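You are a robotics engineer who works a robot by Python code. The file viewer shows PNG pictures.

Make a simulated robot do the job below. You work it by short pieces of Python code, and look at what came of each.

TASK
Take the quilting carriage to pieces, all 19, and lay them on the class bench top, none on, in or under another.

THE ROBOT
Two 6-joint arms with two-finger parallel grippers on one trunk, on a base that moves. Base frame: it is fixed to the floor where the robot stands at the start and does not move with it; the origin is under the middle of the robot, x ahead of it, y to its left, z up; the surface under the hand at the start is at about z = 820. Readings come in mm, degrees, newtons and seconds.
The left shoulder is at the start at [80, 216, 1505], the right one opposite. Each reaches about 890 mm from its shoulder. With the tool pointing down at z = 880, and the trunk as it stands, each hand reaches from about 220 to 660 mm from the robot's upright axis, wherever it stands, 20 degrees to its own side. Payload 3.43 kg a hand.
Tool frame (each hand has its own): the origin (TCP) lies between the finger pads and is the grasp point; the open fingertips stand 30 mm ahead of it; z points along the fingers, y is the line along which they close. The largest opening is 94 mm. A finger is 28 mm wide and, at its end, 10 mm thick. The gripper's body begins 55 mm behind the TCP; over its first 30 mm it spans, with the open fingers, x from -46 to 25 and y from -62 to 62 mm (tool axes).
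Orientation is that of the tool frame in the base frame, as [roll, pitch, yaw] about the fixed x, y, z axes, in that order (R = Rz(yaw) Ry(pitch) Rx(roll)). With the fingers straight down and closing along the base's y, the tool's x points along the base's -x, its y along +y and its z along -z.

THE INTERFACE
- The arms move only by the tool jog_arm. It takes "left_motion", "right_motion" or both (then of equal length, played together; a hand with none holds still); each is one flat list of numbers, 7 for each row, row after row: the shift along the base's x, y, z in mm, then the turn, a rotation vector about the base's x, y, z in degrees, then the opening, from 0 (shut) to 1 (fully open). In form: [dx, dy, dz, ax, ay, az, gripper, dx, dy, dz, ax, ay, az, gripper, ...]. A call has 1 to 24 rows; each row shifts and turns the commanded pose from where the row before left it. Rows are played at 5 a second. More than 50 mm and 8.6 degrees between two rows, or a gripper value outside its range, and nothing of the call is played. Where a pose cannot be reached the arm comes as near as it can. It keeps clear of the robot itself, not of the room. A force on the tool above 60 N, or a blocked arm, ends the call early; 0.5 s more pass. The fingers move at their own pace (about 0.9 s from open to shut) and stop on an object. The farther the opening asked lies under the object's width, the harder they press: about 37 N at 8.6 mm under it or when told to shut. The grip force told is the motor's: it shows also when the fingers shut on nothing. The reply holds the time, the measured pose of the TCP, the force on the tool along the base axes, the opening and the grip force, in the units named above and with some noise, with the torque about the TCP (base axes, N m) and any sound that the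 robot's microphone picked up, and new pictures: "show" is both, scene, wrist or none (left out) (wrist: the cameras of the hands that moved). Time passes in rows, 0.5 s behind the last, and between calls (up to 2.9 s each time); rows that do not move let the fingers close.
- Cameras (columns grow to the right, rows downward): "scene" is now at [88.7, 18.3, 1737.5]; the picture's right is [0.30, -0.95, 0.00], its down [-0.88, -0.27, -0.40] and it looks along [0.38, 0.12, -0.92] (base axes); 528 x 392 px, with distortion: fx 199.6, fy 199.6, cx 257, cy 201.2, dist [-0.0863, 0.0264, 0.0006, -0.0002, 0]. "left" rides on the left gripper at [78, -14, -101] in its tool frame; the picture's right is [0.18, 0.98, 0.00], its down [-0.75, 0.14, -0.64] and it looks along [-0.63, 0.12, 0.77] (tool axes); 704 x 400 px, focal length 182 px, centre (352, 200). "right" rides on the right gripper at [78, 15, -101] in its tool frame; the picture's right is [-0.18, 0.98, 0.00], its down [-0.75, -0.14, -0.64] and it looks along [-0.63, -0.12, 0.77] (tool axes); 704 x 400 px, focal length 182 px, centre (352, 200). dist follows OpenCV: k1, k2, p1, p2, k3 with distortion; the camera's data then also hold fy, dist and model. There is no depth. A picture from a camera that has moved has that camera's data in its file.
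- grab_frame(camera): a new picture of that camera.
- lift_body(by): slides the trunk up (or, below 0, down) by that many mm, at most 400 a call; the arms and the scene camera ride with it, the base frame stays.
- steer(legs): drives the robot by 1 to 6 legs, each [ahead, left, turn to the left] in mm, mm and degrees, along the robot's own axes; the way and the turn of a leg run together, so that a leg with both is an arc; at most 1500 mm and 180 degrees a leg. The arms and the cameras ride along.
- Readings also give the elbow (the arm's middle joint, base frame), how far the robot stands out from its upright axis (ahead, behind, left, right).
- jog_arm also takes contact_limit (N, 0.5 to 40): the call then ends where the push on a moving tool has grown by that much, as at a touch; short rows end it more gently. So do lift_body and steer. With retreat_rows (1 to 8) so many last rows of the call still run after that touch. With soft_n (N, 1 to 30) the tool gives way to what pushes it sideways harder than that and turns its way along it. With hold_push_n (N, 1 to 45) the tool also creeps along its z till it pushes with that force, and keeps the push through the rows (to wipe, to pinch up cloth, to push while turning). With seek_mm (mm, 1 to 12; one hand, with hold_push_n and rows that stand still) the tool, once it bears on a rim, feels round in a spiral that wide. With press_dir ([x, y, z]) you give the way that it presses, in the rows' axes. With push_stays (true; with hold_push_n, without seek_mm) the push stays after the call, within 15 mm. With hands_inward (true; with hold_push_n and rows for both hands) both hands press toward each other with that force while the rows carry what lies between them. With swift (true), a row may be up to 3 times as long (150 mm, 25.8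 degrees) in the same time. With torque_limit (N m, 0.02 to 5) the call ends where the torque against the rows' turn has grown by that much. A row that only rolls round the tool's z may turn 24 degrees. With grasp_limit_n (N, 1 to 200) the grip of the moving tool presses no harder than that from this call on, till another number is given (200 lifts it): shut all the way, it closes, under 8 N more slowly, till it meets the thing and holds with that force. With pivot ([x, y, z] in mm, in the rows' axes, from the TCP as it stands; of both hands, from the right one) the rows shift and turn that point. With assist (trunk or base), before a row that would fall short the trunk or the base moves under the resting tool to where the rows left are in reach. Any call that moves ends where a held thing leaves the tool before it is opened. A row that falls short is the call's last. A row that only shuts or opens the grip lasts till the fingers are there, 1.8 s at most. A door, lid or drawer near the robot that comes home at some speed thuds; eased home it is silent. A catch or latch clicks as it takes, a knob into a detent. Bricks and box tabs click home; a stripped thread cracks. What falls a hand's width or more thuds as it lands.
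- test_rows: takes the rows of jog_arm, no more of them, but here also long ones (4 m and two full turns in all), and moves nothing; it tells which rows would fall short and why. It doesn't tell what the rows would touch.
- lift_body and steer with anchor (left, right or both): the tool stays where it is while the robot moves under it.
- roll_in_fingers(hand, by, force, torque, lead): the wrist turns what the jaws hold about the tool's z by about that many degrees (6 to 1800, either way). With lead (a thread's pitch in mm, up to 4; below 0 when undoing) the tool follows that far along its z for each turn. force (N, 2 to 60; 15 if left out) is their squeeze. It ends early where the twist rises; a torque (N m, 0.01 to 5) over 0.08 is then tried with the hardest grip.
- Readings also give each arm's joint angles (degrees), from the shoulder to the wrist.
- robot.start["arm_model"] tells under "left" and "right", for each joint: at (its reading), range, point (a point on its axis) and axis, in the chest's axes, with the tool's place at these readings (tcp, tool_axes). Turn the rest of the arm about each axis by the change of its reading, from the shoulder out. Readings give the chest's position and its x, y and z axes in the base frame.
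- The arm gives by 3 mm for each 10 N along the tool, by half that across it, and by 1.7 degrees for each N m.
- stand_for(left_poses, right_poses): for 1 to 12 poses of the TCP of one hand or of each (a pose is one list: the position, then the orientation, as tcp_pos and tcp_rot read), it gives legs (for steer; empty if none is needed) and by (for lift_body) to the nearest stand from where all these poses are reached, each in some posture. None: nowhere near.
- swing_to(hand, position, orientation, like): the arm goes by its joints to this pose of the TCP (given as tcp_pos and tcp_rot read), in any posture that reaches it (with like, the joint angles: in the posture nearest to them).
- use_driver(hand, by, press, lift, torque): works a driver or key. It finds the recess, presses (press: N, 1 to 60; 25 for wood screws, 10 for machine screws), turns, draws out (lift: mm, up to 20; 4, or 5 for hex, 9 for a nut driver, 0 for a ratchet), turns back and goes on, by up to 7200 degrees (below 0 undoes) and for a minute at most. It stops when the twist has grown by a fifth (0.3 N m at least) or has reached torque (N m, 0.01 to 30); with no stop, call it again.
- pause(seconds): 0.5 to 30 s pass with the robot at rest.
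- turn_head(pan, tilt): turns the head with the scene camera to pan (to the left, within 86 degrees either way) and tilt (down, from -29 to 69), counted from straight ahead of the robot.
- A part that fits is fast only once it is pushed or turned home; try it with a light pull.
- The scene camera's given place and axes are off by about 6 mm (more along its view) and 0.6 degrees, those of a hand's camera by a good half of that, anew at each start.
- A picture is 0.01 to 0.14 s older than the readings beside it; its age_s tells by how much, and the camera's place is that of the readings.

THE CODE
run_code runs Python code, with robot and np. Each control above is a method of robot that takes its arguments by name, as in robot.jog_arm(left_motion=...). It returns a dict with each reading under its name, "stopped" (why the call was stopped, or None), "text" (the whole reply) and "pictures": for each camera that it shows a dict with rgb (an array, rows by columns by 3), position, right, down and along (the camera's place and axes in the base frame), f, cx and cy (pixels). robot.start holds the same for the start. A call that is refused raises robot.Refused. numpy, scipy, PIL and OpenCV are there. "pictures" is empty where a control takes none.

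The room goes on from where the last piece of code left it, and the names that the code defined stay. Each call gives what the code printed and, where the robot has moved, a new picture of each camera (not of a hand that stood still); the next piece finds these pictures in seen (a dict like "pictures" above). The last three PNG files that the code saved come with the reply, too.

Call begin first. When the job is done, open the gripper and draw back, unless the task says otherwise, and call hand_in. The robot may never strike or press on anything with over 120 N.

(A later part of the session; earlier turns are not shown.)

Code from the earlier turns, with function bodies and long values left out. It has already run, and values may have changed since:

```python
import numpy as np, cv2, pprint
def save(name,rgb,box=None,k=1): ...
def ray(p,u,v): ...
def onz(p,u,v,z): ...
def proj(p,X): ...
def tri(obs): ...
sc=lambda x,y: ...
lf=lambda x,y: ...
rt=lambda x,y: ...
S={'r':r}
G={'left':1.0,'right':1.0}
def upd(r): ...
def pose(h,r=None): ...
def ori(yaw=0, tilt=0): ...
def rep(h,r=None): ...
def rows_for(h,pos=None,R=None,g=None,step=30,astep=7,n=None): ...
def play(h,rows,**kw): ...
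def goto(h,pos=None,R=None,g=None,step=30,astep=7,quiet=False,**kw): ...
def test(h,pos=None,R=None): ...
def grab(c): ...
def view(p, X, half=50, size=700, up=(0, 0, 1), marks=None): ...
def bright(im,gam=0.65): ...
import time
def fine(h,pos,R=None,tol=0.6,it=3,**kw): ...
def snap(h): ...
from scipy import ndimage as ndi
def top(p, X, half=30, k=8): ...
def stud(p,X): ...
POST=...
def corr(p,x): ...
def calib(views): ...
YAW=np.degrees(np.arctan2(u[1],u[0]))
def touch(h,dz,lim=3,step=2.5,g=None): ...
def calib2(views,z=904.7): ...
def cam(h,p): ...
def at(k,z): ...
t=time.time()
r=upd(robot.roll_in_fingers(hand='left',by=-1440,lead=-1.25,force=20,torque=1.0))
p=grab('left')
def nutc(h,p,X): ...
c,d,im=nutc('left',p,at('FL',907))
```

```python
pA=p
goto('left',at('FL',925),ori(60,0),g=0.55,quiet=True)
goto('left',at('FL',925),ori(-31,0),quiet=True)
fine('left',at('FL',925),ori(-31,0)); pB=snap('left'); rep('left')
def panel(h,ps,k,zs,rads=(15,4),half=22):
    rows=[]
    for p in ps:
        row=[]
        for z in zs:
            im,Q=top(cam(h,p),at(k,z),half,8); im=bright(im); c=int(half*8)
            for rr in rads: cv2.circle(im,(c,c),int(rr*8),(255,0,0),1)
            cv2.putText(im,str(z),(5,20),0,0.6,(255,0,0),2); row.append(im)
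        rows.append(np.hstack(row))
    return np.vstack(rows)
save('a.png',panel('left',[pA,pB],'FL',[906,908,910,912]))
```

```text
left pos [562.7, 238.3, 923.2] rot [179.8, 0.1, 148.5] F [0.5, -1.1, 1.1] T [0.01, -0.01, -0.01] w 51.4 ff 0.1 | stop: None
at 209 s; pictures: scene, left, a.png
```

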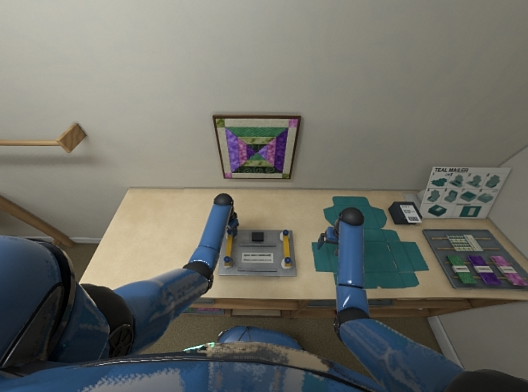

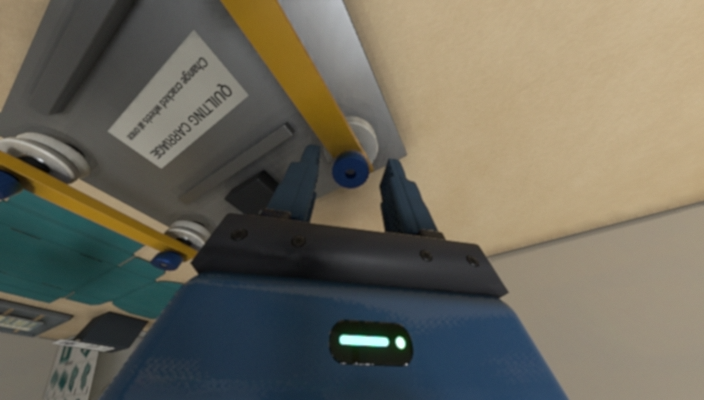

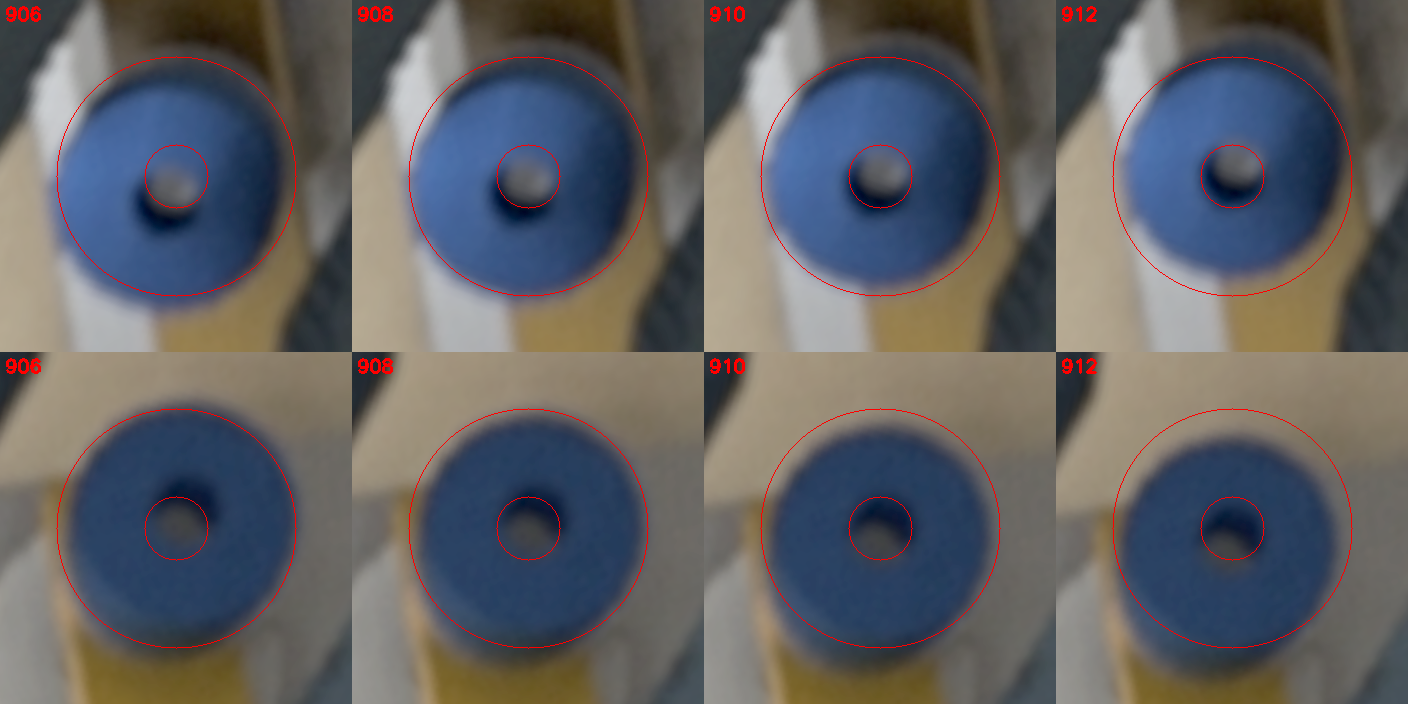

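```python
def unscrew(h,k,z,by=-1800,lead=-1.5,force=20,yaw=None):
    yaw=YAW if yaw is None else yaw
    goto(h,at(k,z),ori(yaw,0),quiet=True)
    fine(h,at(k,z),ori(yaw,0))
    t=time.time()
    r=upd(robot.roll_in_fingers(hand=h,by=by,lead=lead,force=force,torque=1.0)); rep(h)
    G[h]=0.0 if r[h+'_finger_force']>3 else r[h+'_grip_width']/94
    print('wall',round(time.time()-t))
    return r
r=unscrew('left','FL',926.5)
p=grab('left'); z=pose('left')[0][2]-16.5
save('a.png',panel('left',[p],'FL',[round(z+d) for d in (-2,0,2,4)],rads=(14,4)))
```

```text
left pos [561.0, 239.6, 933.1] rot [179.5, 0.2, -30.6] F [0.3, 0.3, -1.0] T [0.02, 0.0, -0.01] w 27.3 ff 17.1 | stop: it has come off its thread and is still held
    fingers rolled: -320.0 / strokes: 3 / stopped: it has come off its thread and is still held
wall 50
at 233 s; pictures: scene, left, a.png
```

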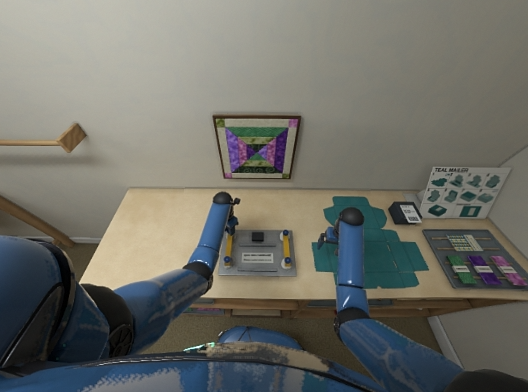

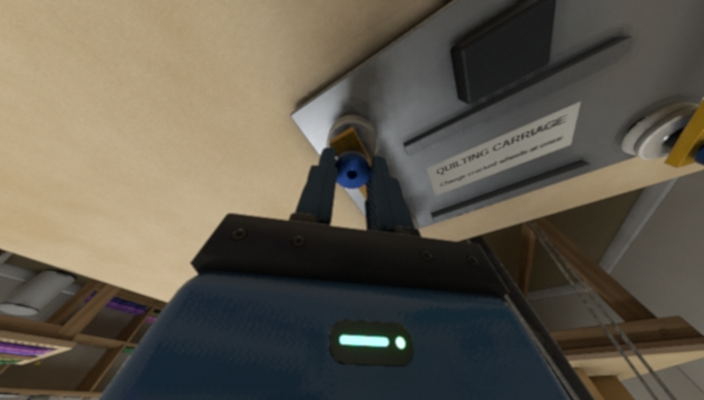

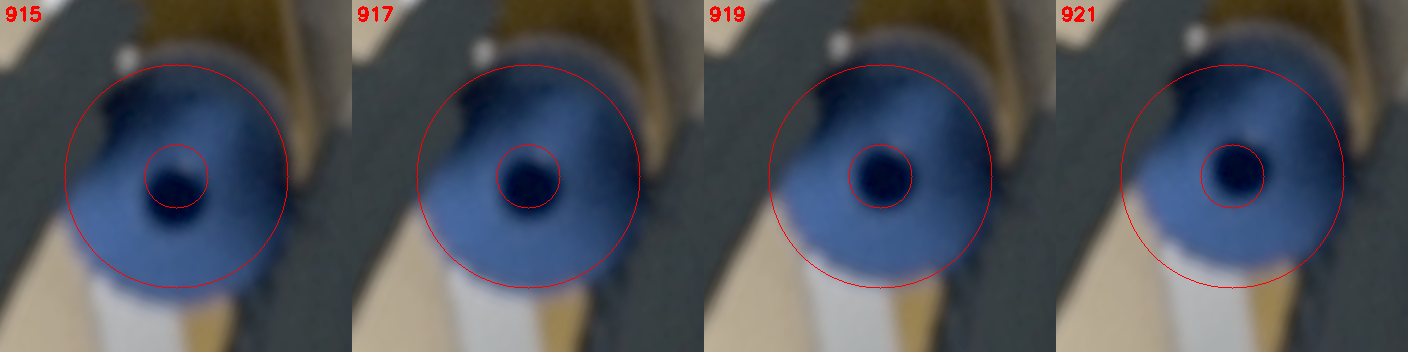

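```python
r=play('left',[[0,0,2.5,0,0,0,0]]*12,contact_limit=8); rep('left')
goto('left',at('FL',965),ori(YAW+90,0))
goto('left',[585,290,960],ori(YAW,0))
p=snap('left')
save('a.png',np.hstack([bright(view(cam('left',p),at('FL',885),45)),bright(view(cam('left',p),pose('left')[0]-[0,0,25],45))]))
```

```text
left pos [560.2, 239.2, 963.9] rot [179.5, 0.3, -30.6] F [1.2, -1.2, 0.0] T [-0.02, 0.0, -0.01] w 26.9 ff 35.5 | stop: None
    left joints allow a turn about the tool's z of: [310.0, -20.0]
left pos [563.6, 239.0, 962.9] rot [-179.6, 0.1, -80.6] F [-0.6, -0.6, -0.4] T [-0.04, -0.01, 0.0] w 26.9 ff 35.9 | stop: None
    left joints allow a turn about the tool's z of: [260.0, -70.0]
left pos [583.5, 289.0, 960.8] rot [179.3, -0.3, -170.8] F [-0.4, 0.7, -0.5] T [-0.01, 0.03, -0.03] w 26.9 ff 35.4 | stop: None
    left joints allow a turn about the tool's z of: [170.0, -170.0]
at 242 s; pictures: scene, left, a.png
```

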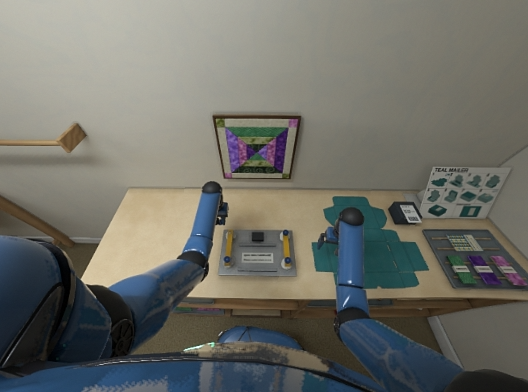

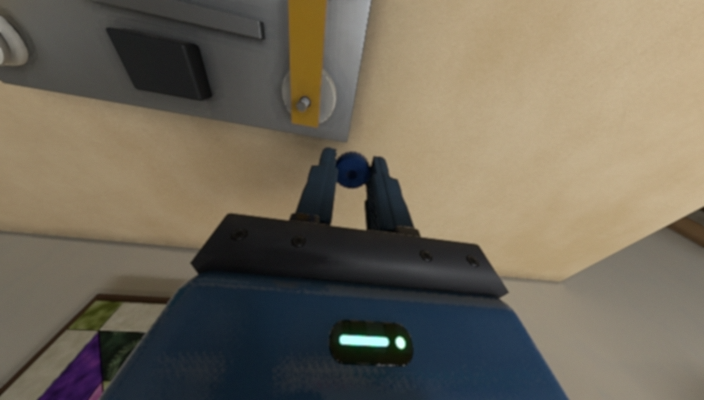

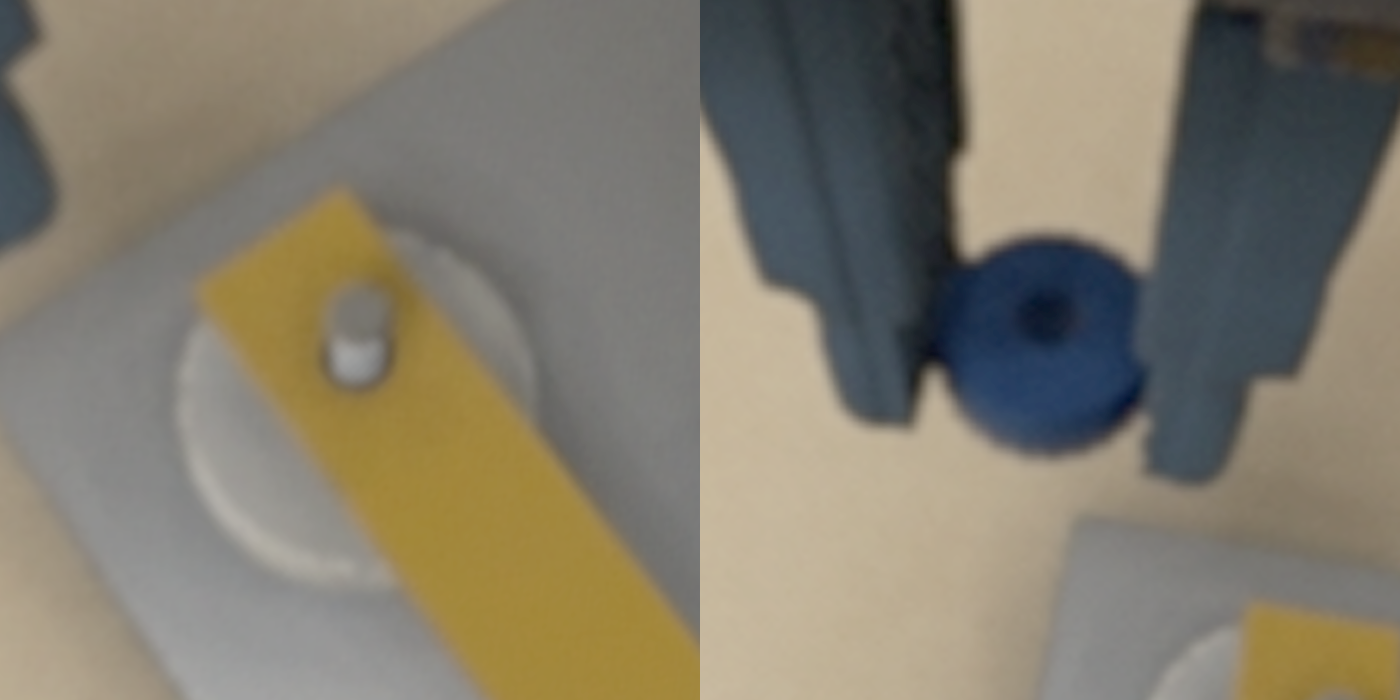

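```python
C=np.mean([POST[k] for k in POST],0); YAW=9.4
U=np.array([np.cos(np.radians(YAW)),np.sin(np.radians(YAW)),0]);W=np.array([-U[1],U[0],0])
def B(u,w,z): X=C+u*U+w*W; X[2]=z; return X
COL={'FL':260,'NL':345,'FR':430,'NR':515}; ROW={'nut':40,'up':-15,'wheel':-80,'low':-145}
def benchmap(p,z=820,u0=-300,u1=420,w0=-350,w1=900,k=1.1,marks=True):
    uu,ww=np.meshgrid(np.arange(u1,u0,-1/k),np.arange(w1,w0,-1/k),indexing='ij')
    Q=C+uu[...,None]*U+ww[...,None]*W;Q[...,2]=z
    uv=proj(p,Q.reshape(-1,3)).reshape(uu.shape+(2,)).astype(np.float32)
    uv[((Q-p['position'])@p['along'])<1]=-10
    im=cv2.remap(np.asarray(p['rgb']).astype(np.uint8),uv[...,0],uv[...,1],cv2.INTER_CUBIC)
    if marks:
        for w_ in COL.values():
            for u_ in ROW.values(): cv2.circle(im,(int((w1-w_)*k),int((u1-u_)*k)),3,(255,0,0),1)
    return im
save('a.png',benchmap(grab('scene')))
def place(h,X,zc,gopen,yaw=None,zup=960,lim=2.5):
    # zc: expected TCP height at the touch
    R=ori(YAW if yaw is None else yaw,0)
    goto(h,np.r_[X[:2],zup],R,quiet=True)
    r=goto(h,np.r_[X[:2],zc+12],R,quiet=True,step=20)
    if r['stopped']: return r
    fine(h,np.r_[X[:2],zc+10],R,tol=1.5,it=1)
    r=touch(h,-17,lim,1.0)
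    return r
def release(h,gopen,zup=960):
    play(h,[[0]*6+[gopen]]*5); rep(h)
    p,Q=pose(h)
    play(h,[[0,0,5,0,0,0,gopen]]*4)
    goto(h,np.r_[p[:2],zup],None,quiet=True)
upd(robot.lift_body(by=-65)); rep('left'); print(S['r']['chest position'],S['r']['right_tcp_pos'])
```

```text
left pos [583.4, 289.3, 897.0] rot [179.4, -0.4, -170.7] F [0.1, -0.8, 0.1] T [0.01, 0.01, -0.04] w 26.9 ff 35.7 | stop: None
[-0.4, -0.8, 1437.5] [520.4, -220.9, 933.9]
at 243 s; pictures: scene, right, left, a.png
```

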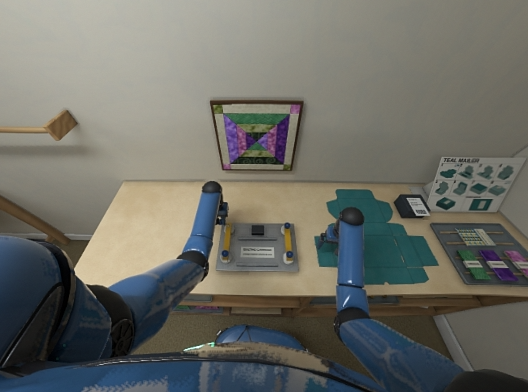

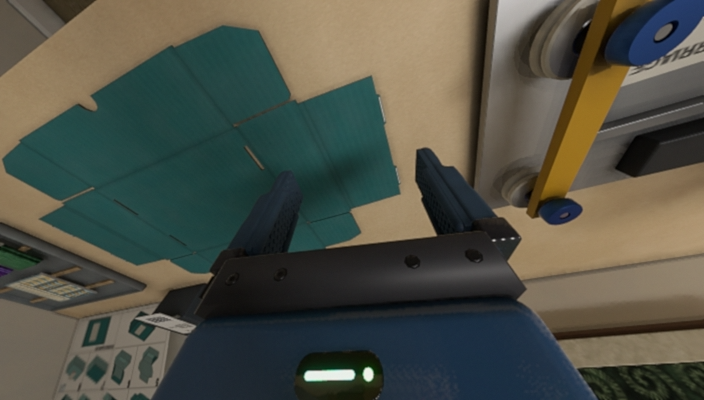

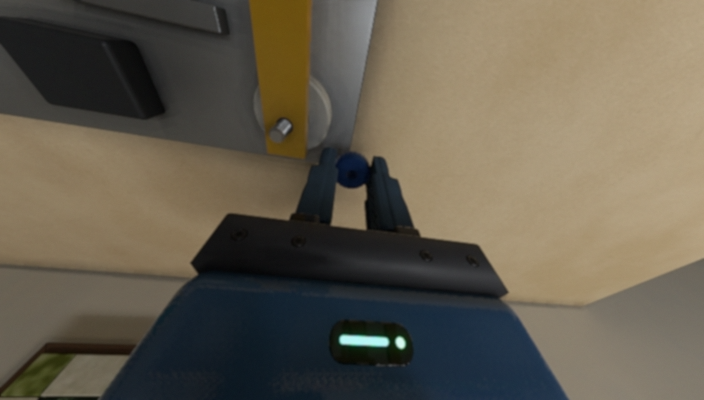

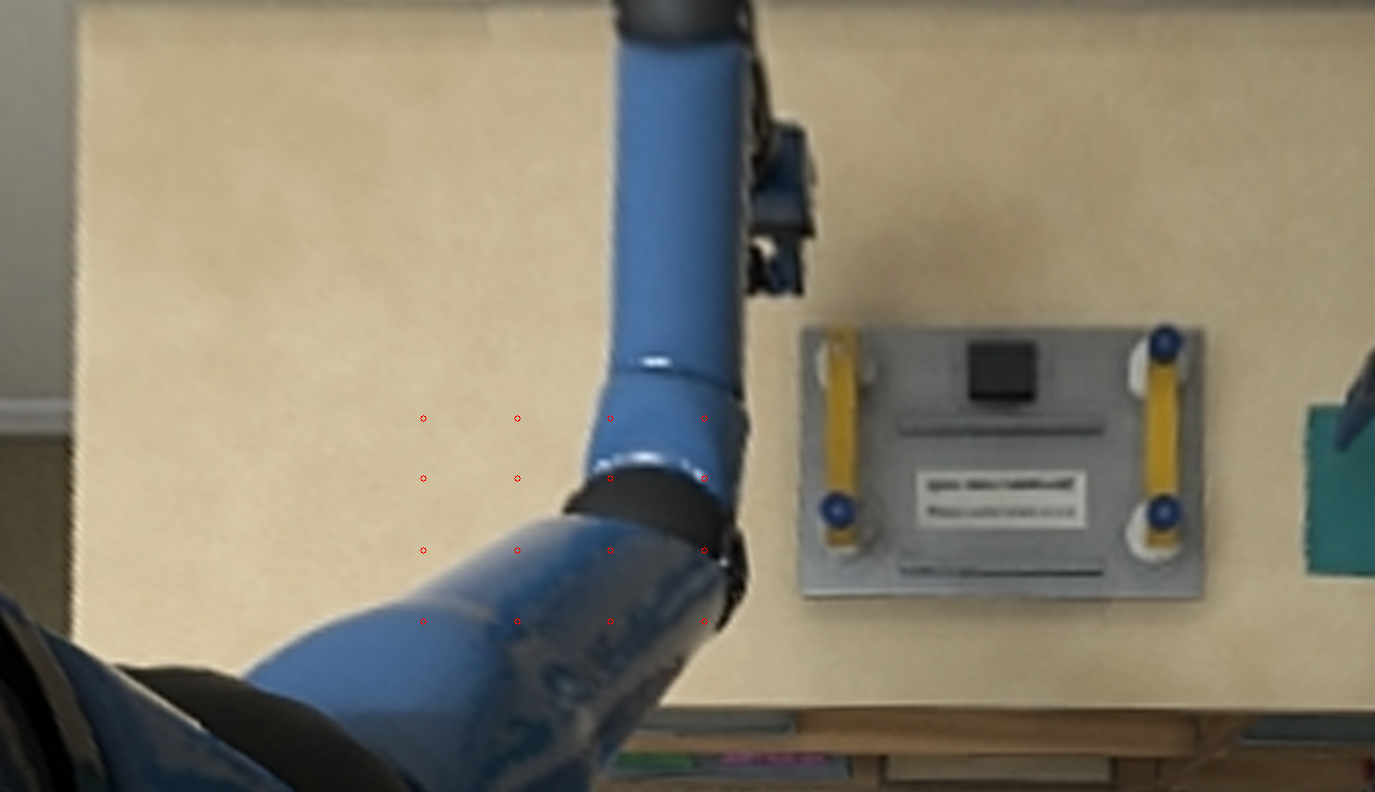

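```python
goto('left',[584,292,960],ori(YAW,0))
goto('right',[500,-260,980],ori(0,0))
place('left',B(ROW['nut'],COL['FL'],0),852,0.5)
p=grab('left');save('a.png',p['rgb'],(200,60,500,260),3)
```

```text
left pos [583.9, 292.1, 959.6] rot [-179.6, -0.2, -170.8] F [-0.3, 0.1, 0.4] T [0.0, -0.01, 0.01] w 26.9 ff 35.4 | stop: None
    left joints allow a turn about the tool's z of: [170.0, -170.0]
right pos [497.4, -259.5, 979.5] rot [-179.7, 0.1, 179.9] F [0.0, 0.2, 0.4] T [-0.01, -0.03, 0.03] w 94.0 ff 0.0 | stop: None
    right joints allow a turn about the tool's z of: [170.0, -160.0]
left pos [510.7, 359.0, 855.2] rot [179.9, 0.0, -170.8] F [-0.8, -0.3, 0.6] T [0.02, 0.02, -0.01] w 26.9 ff 36.4 | stop: stopped in row 9 (left hand): the force on the tool changed by as much as was asked; the commanded pose now lies on the row's line, as far along as the tool got
    left joints allow a turn about the tool's z of: [160.0, -180.0] / stopped in row 9 (left hand): the force on the tool changed by as much as was asked; the commanded pose now lies on the row's line, as far along as the tool got
at 251 s; pictures: scene, right, left, a.png
```

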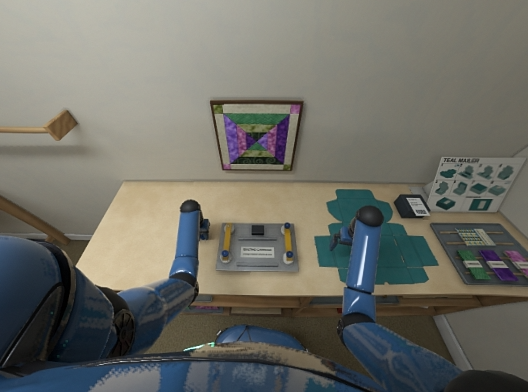

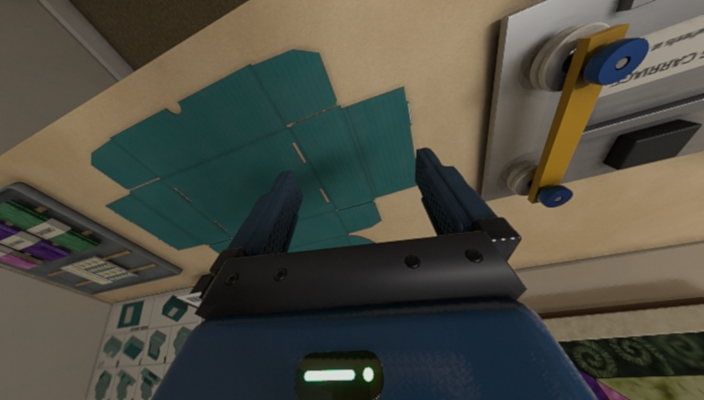

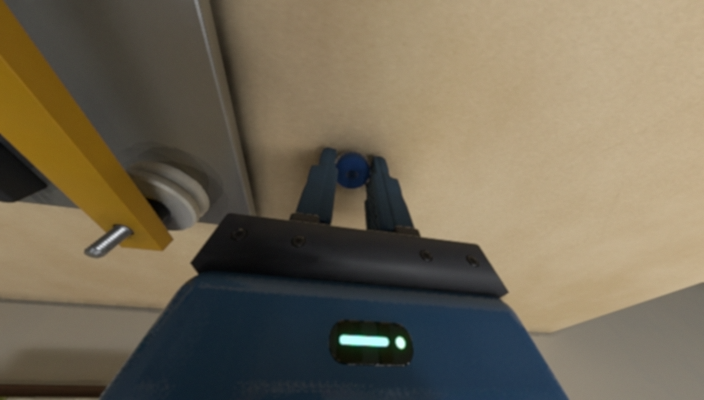

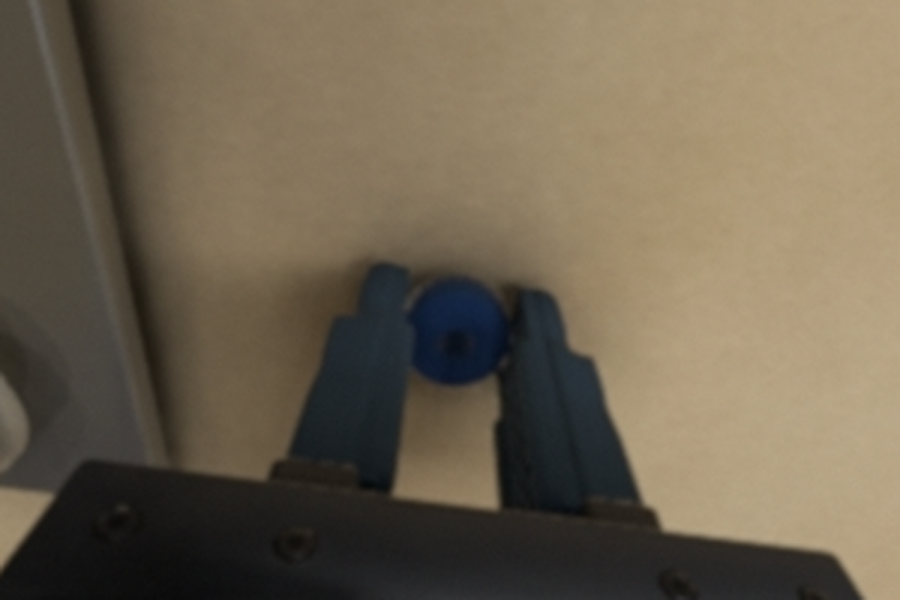

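```python
touch('left',-6,4,0.75)
upd(robot.pause(seconds=0.5)); rep('left'); print(S['r']['left_mean force'])
```

```text
left pos [510.5, 358.9, 855.2] rot [179.9, 0.0, -170.8] F [-0.2, -0.7, 1.4] T [0.01, 0.03, -0.03] w 26.9 ff 36.1 | stop: stopped in row 4 (left hand): the force on the tool changed by as much as was asked; the commanded pose now lies on the row's line, as far along as the tool got
    left joints allow a turn about the tool's z of: [160.0, -180.0] / stopped in row 4 (left hand): the force on the tool changed by as much as was asked; the commanded pose now lies on the row's line, as far along as the tool got
left pos [509.8, 359.7, 855.8] rot [179.9, 0.1, -170.8] F [0.9, 0.6, 0.9] T [0.01, 0.02, -0.03] w 26.9 ff 35.7 | stop: None
[0.1, 0.05, 0.73]
at 253 s; pictures: scene
```

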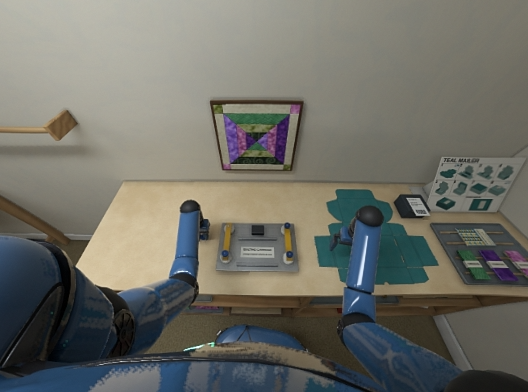

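```python
release('left',0.5,zup=900)
p=snap('left');save('a.png',bright(view(cam('left',p),B(ROW['nut'],COL['FL'],830),40,500)))
goto('left',B(ROW['nut'],COL['FL'],958),ori(YAW,0),quiet=True)
def to_nut(k,h='left'):
    goto(h,at(k,958),ori(YAW,0),g=0.55)
    fine(h,at(k,945),ori(YAW,0),it=2)
    p=snap(h); d=stud(cam(h,p),POST[k])
    if d is not None: print('stud seen at',onz(cam(h,p),*d[0],904.7),'model',POST[k])
    return goto(h,at(k,920),ori(YAW,0),step=5,contact_limit=6)
r=to_nut('NL')
p=grab('left');save('b.png',p['rgb'],(200,60,500,260),3)
```

```text
left pos [509.9, 359.8, 855.5] rot [179.9, 0.1, -170.8] F [0.1, 0.2, -1.1] T [-0.01, 0.01, -0.01] w 47.2 ff 0.0 | stop: None
    left joints allow a turn about the tool's z of: [160.0, -180.0]
left pos [421.1, 216.6, 958.4] rot [-179.9, 0.0, -170.7] F [-0.5, 0.3, -0.1] T [0.02, -0.01, 0.0] w 51.9 ff 0.0 | stop: None
    left joints allow a turn about the tool's z of: [180.0, -160.0]
stud seen at [424.3 214.6 904.7] model [423.5 215.  904.7]
left pos [425.5, 216.5, 919.6] rot [-180.0, 0.0, -170.4] F [-0.1, 0.0, -0.4] T [0.01, -0.01, 0.01] w 51.9 ff 0.0 | stop: None
    left joints allow a turn about the tool's z of: [180.0, -160.0]
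at 263 s; pictures: scene, left, a.png, b.png
```

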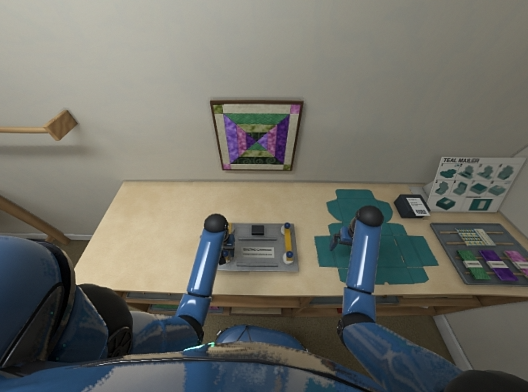

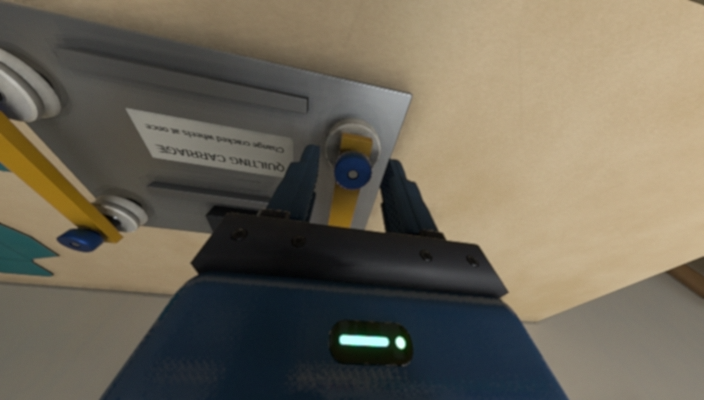

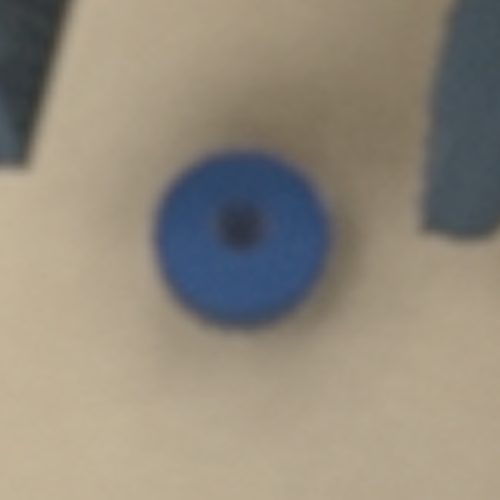

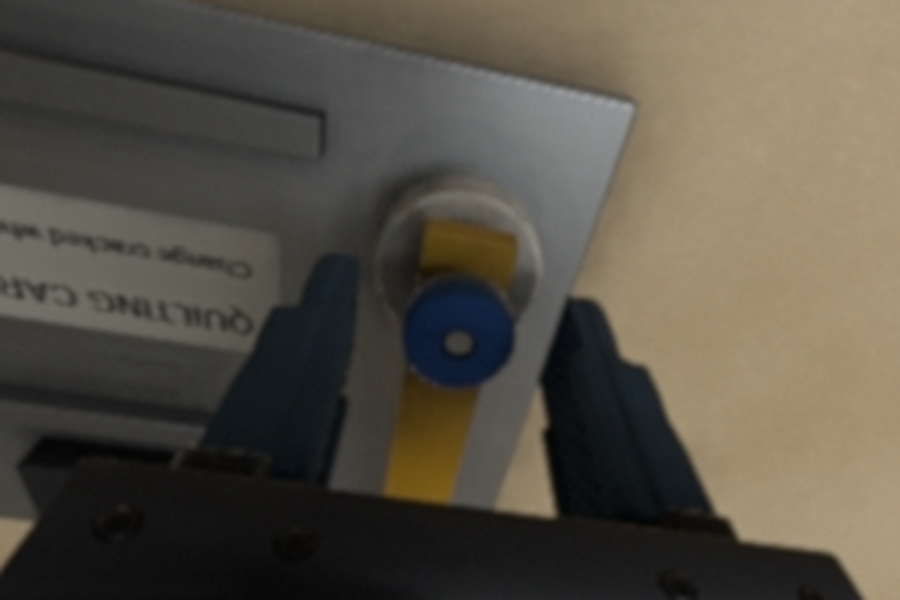

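```python
r=unscrew('left','NL',920,force=25)
p=grab('left'); z=pose('left')[0][2]-16
save('a.png',panel('left',[p],'NL',[round(z+d) for d in (-2,0,2,4)],rads=(14,4)))
```

```text
left pos [422.4, 213.8, 921.3] rot [-179.8, -0.4, -30.8] F [0.2, -0.5, 0.4] T [0.02, 0.0, 0.0] w 42.9 ff 0.0 | stop: None
    fingers rolled: -860.0 / strokes: 6
wall 141
at 329 s; pictures: scene, left, a.png
```

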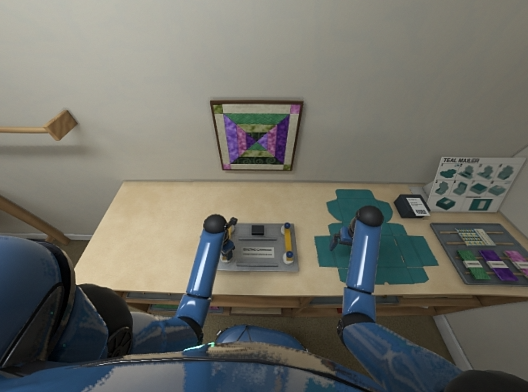

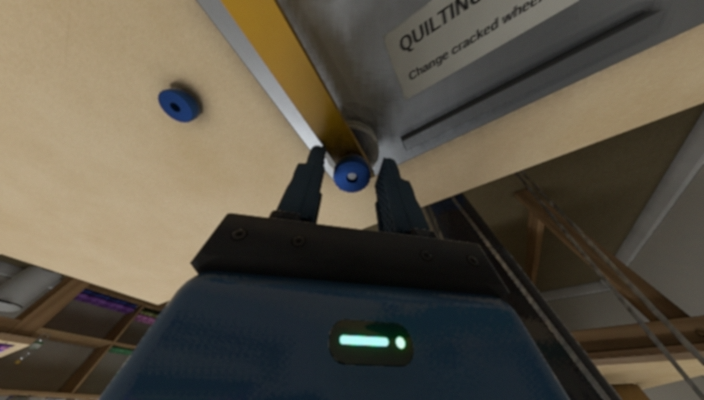

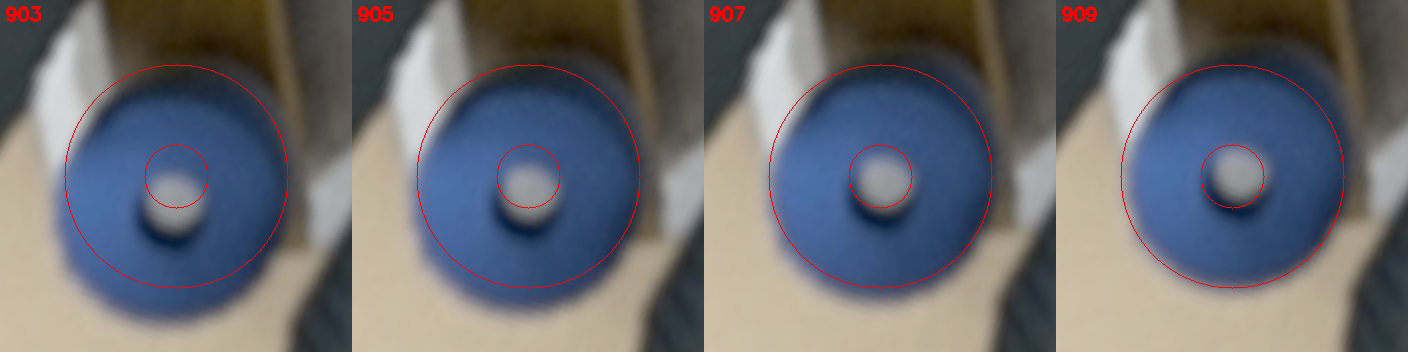

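```python
r=unscrew('left','NL',923.5,force=20)
p=grab('left'); z=pose('left')[0][2]-16
save('a.png',panel('left',[p],'NL',[round(z+d) for d in (-2,0,2,4)],rads=(14,4)))
```

```text
left pos [422.6, 215.1, 929.7] rot [-180.0, -0.1, -30.7] F [0.8, -0.2, 0.2] T [0.01, 0.01, 0.0] w 27.2 ff 17.5 | stop: it has come off its thread and is still held
    fingers rolled: -680.0 / strokes: 5 / stopped: it has come off its thread and is still held
wall 105
at 382 s; pictures: scene, left, a.png
```

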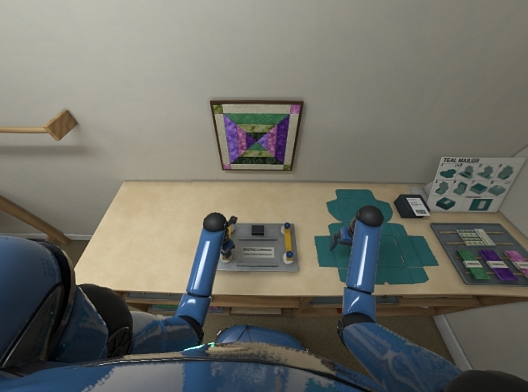

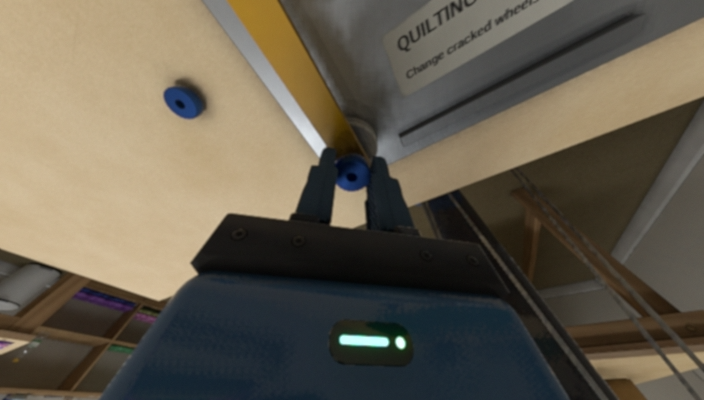

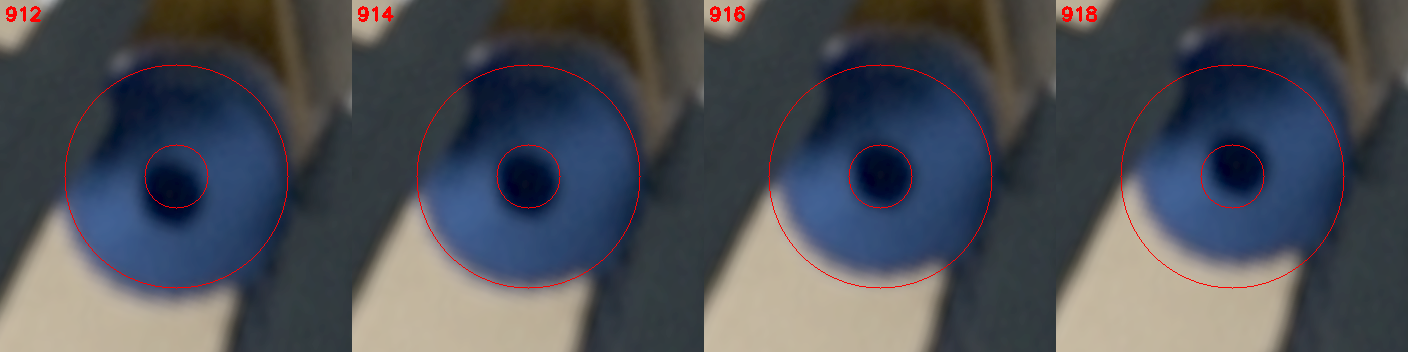

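```python
def place(h,X,zc,yaw=None,zup=958,lim=3):
    R=ori(YAW if yaw is None else yaw,0)
    r=goto(h,np.r_[X[:2],zup],R,quiet=True)
    if r['stopped']: return False
    r=goto(h,np.r_[X[:2],zc+12],R,quiet=True,step=20)
    if r['stopped']: return False
    fine(h,np.r_[X[:2],zc+10],R,tol=1.5,it=1)
    r=touch(h,-18,lim,1.0)
    if not r['stopped'] or 'force on the tool changed' not in r['stopped']: return False
    z1=pose(h)[0][2]
    r=play(h,[[0,0,-0.75,0,0,0,G[h]]]*6,contact_limit=lim+0.5)
    z2=pose(h)[0][2]; print('touch z',z1,z2,'expected',zc)
    return bool(r['stopped']) and abs(z2-zc)<5
def nut_away(k,zup=958):
    h='left'
    n=int((zup-pose(h)[0][2])/2.5)
    r=play(h,[[0,0,2.5,0,0,0,0]]*n,contact_limit=8); rep(h)
    if r['stopped'] or r['left_grip_width']<24: return False
    goto(h,at(k,zup),ori(YAW+70,0),quiet=True)
    goto(h,at(k,zup),ori(YAW,0),quiet=True)
    return True
if nut_away('NL') and place('left',B(ROW['nut'],COL['NL'],0),854):
    release('left',0.5,zup=958)
    p=snap('left');save('a.png',bright(view(cam('left',p),B(ROW['nut'],COL['NL']-40,830),90,600)))
    M=(POST['FL']+POST['NL'])/2
    goto('left',np.r_[M[:2],958],ori(YAW,0),g=0.5)
    fine('left',np.r_[M[:2],940],ori(YAW,0))
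    p=snap('left'); im,Q=top(cam('left',p),np.r_[M[:2],886],110,3.5); save('b.png',bright(im))
```

```text
left pos [422.5, 215.1, 956.1] rot [-180.0, -0.1, -30.7] F [0.8, 0.1, -1.1] T [-0.01, 0.03, -0.03] w 27.1 ff 35.7 | stop: None
    left joints allow a turn about the tool's z of: [320.0, -20.0]
left pos [497.3, 441.3, 852.4] rot [-180.0, -0.2, -170.4] F [0.0, -0.3, 1.0] T [0.01, 0.04, -0.02] w 27.1 ff 35.7 | stop: stopped in row 16 (left hand): the force on the tool changed by as much as was asked; the commanded pose now lies on the row's line, as far along as the tool got
    left joints allow a turn about the tool's z of: [150.0, -190.0] / stopped in row 16 (left hand): the force on the tool changed by as much as was asked; the commanded pose now lies on the row's line, as far along as the tool got
touch z 852.4 852.1 expected 854
left pos [497.7, 443.2, 851.7] rot [-180.0, -0.2, -170.4] F [-0.4, -0.5, 0.3] T [0.05, -0.02, 0.01] w 47.1 ff 0.0 | stop: None
    left joints allow a turn about the tool's z of: [150.0, -190.0]
left pos [492.4, 224.8, 959.9] rot [-179.9, 0.0, -171.0] F [-0.1, -0.2, -0.3] T [-0.01, 0.01, 0.02] w 47.1 ff 0.0 | stop: None
    left joints allow a turn about the tool's z of: [180.0, -160.0]
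at 407 s; pictures: scene, left, a.png, b.png
```

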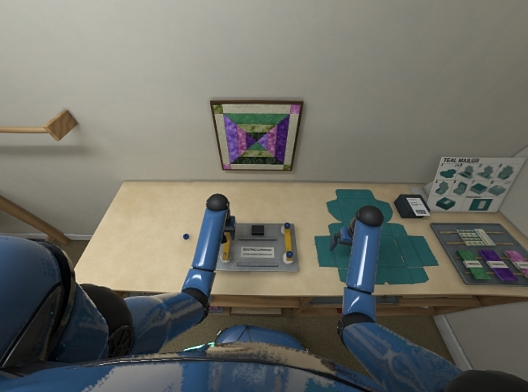

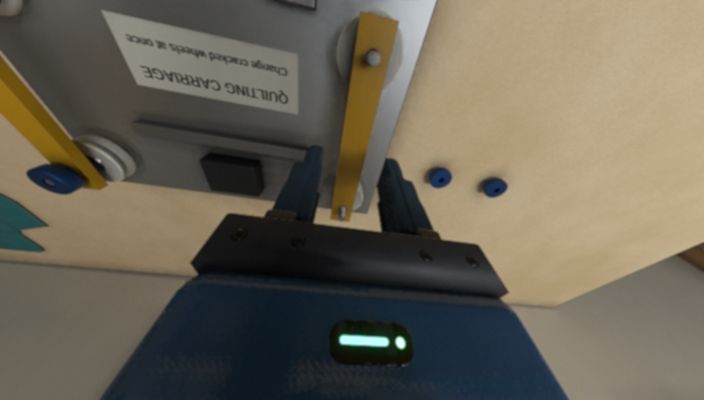

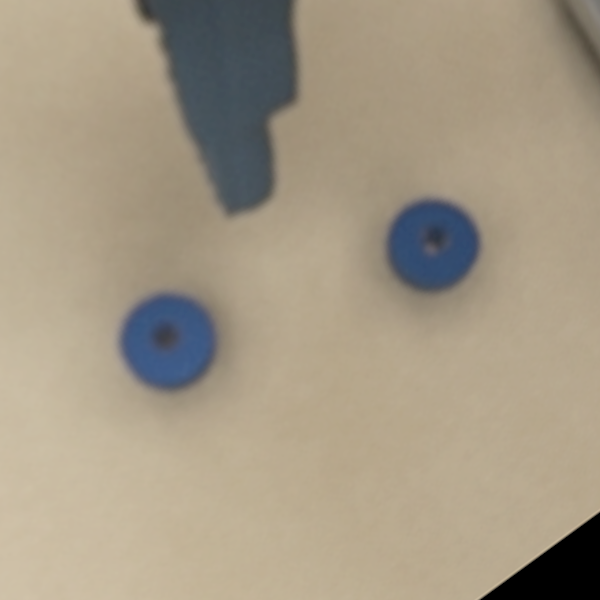

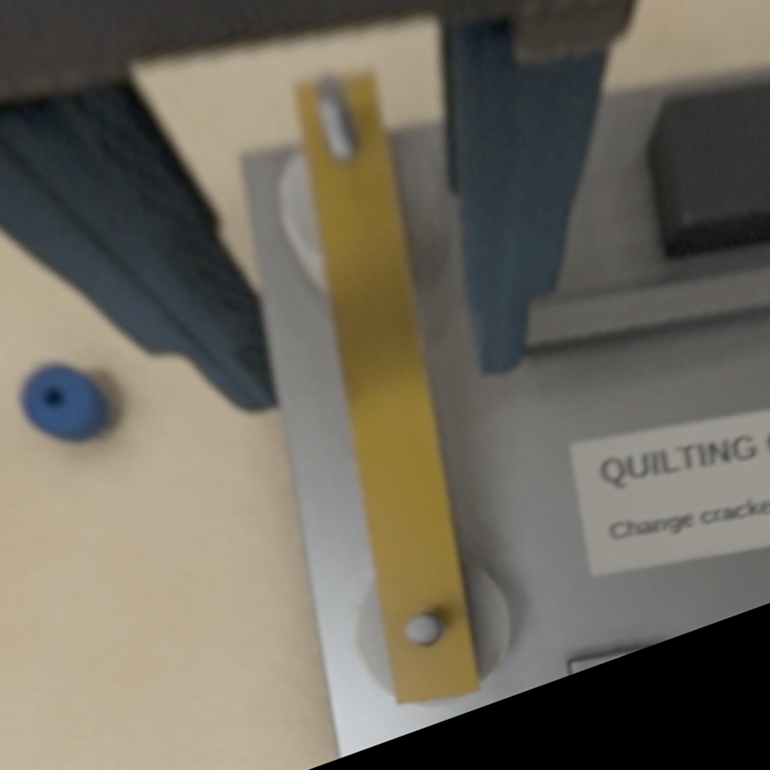

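```python
def meanF(h):
    r=upd(robot.pause(seconds=0.6)); return np.array(r[h+'_mean force'],float)
def grip(h,X,gopen,yaw=None,lim=20):
    R=ori(YAW if yaw is None else yaw,0)
    r=goto(h,X,R,g=gopen,step=5,contact_limit=5,quiet=True)
    if r['stopped']: return False
    fine(h,X,R,tol=0.7,it=3); rep(h)
    play(h,[[0]*6+[0.0]]*7,grasp_limit_n=lim)
    for i in range(3):
        F=meanF(h); print('F',F,'w',S['r'][h+'_grip_width'],'ff',S['r'][h+'_finger_force'])
        if np.linalg.norm(F[:2])<2: break
        d=np.clip(F[:2]*0.12,-1.5,1.5)
        play(h,[[d[0],d[1],0,0,0,0,0.0]])
    return True
def lift(h,zto,lim=7,step=2.5):
    n=max(1,int(np.ceil((zto-pose(h)[0][2])/step)))
    r=play(h,[[0,0,step,0,0,0,0.0]]*n,contact_limit=lim); rep(h)
    return not r['stopped']
if grip('left',np.r_[M[:2],906.5],0.5,lim=30):
    ok=lift('left',955)
    print(meanF('left'))
    p=grab('left');save('a.png',p['rgb'],(150,0,550,260),3)
```

```text
left pos [492.8, 226.9, 905.9] rot [-179.8, 0.0, -170.5] F [0.6, -0.2, -0.7] T [0.03, 0.03, 0.03] w 47.1 ff 0.0 | stop: None
    left joints allow a turn about the tool's z of: [180.0, -160.0]
F [ 0.1 -0.1  0.2] w 23.0 ff 28.1
left pos [491.7, 226.3, 954.8] rot [179.7, 0.0, -170.5] F [-0.3, 0.4, -0.8] T [0.0, -0.03, 0.02] w 23.0 ff 28.0 | stop: None
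    left joints allow a turn about the tool's z of: [180.0, -160.0]
[-0.   0.7 -1.3]
at 418 s; pictures: scene, left, a.png
```

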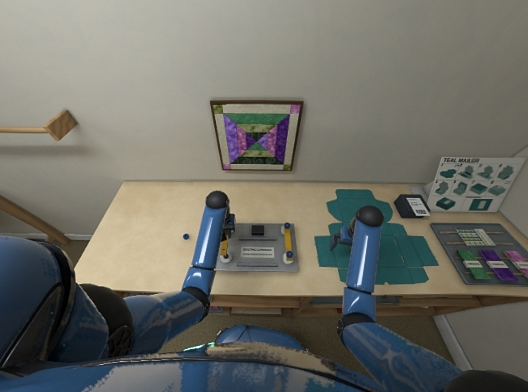

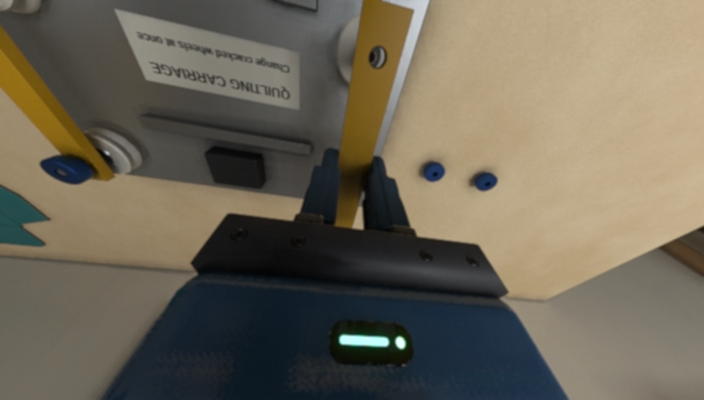

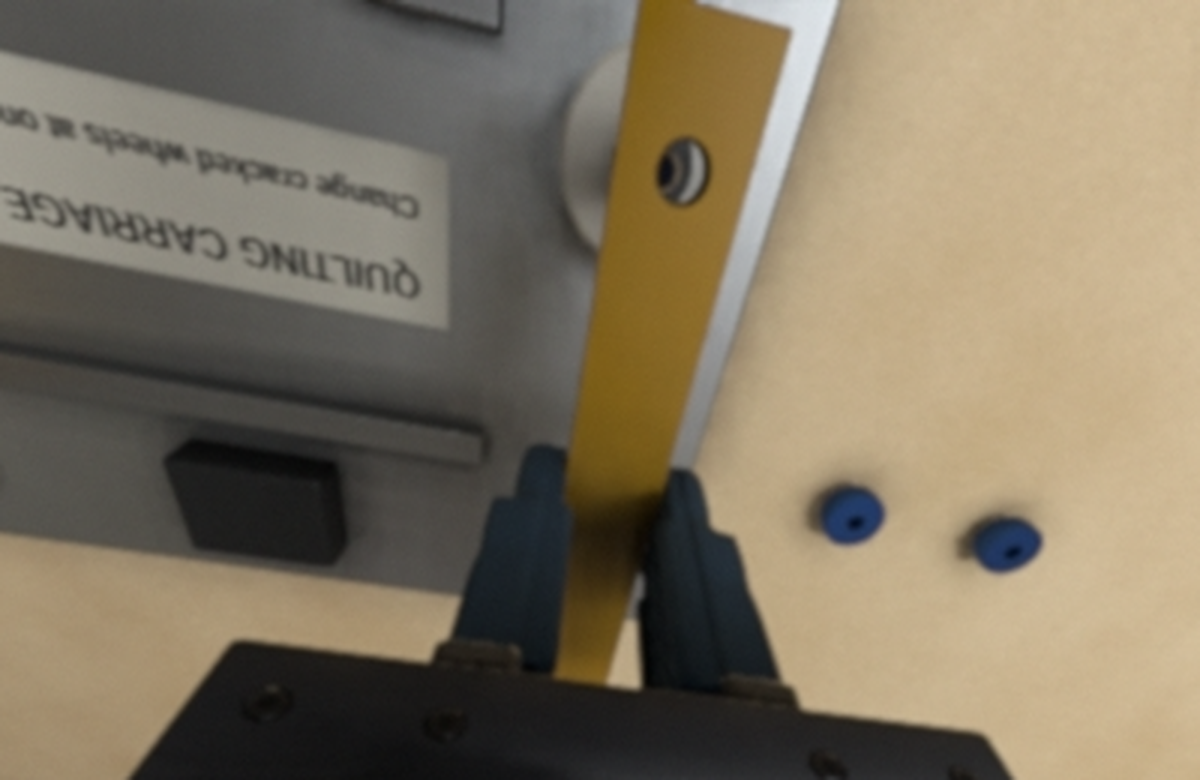

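```python
test('left',B(-80,590,845),ori(YAW,0))
if place('left',B(-80,590,0),850.5):
    release('left',0.45,zup=958)
    p=snap('left');save('a.png',p['rgb'],None,1.5)
    goto('left',at('NL',958)+W*70+U*30,ori(YAW,0),g=0.5)
    p=snap('left')
    save('b.png',np.hstack([bright(view(cam('left',p),at('NL',870),45)),bright(view(cam('left',p),at('FL',870),45))]))
```

```text
every row is in reach
left pos [340.4, 660.9, 849.8] rot [-179.9, -0.1, -170.7] F [-1.1, -1.7, 0.1] T [0.0, 0.0, -0.03] w 23.0 ff 27.9 | stop: stopped in row 14 (left hand): the force on the tool changed by as much as was asked; the commanded pose now lies on the row's line, as far along as the tool got
    left joints allow a turn about the tool's z of: [120.0, -220.0] / stopped in row 14 (left hand): the force on the tool changed by as much as was asked; the commanded pose now lies on the row's line, as far along as the tool got
touch z 849.8 850.4 expected 850.5
left pos [342.0, 662.3, 850.4] rot [-180.0, 0.0, -170.7] F [-0.5, -0.5, 0.8] T [0.01, 0.03, -0.02] w 42.3 ff 0.1 | stop: None
    left joints allow a turn about the tool's z of: [120.0, -220.0]
left pos [439.8, 287.1, 959.3] rot [179.9, -0.1, -170.6] F [0.2, -0.6, 0.2] T [0.0, 0.01, 0.0] w 47.4 ff 0.0 | stop: None
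    left joints allow a turn about the tool's z of: [170.0, -170.0]
at 436 s; pictures: scene, left, a.png, b.png
```

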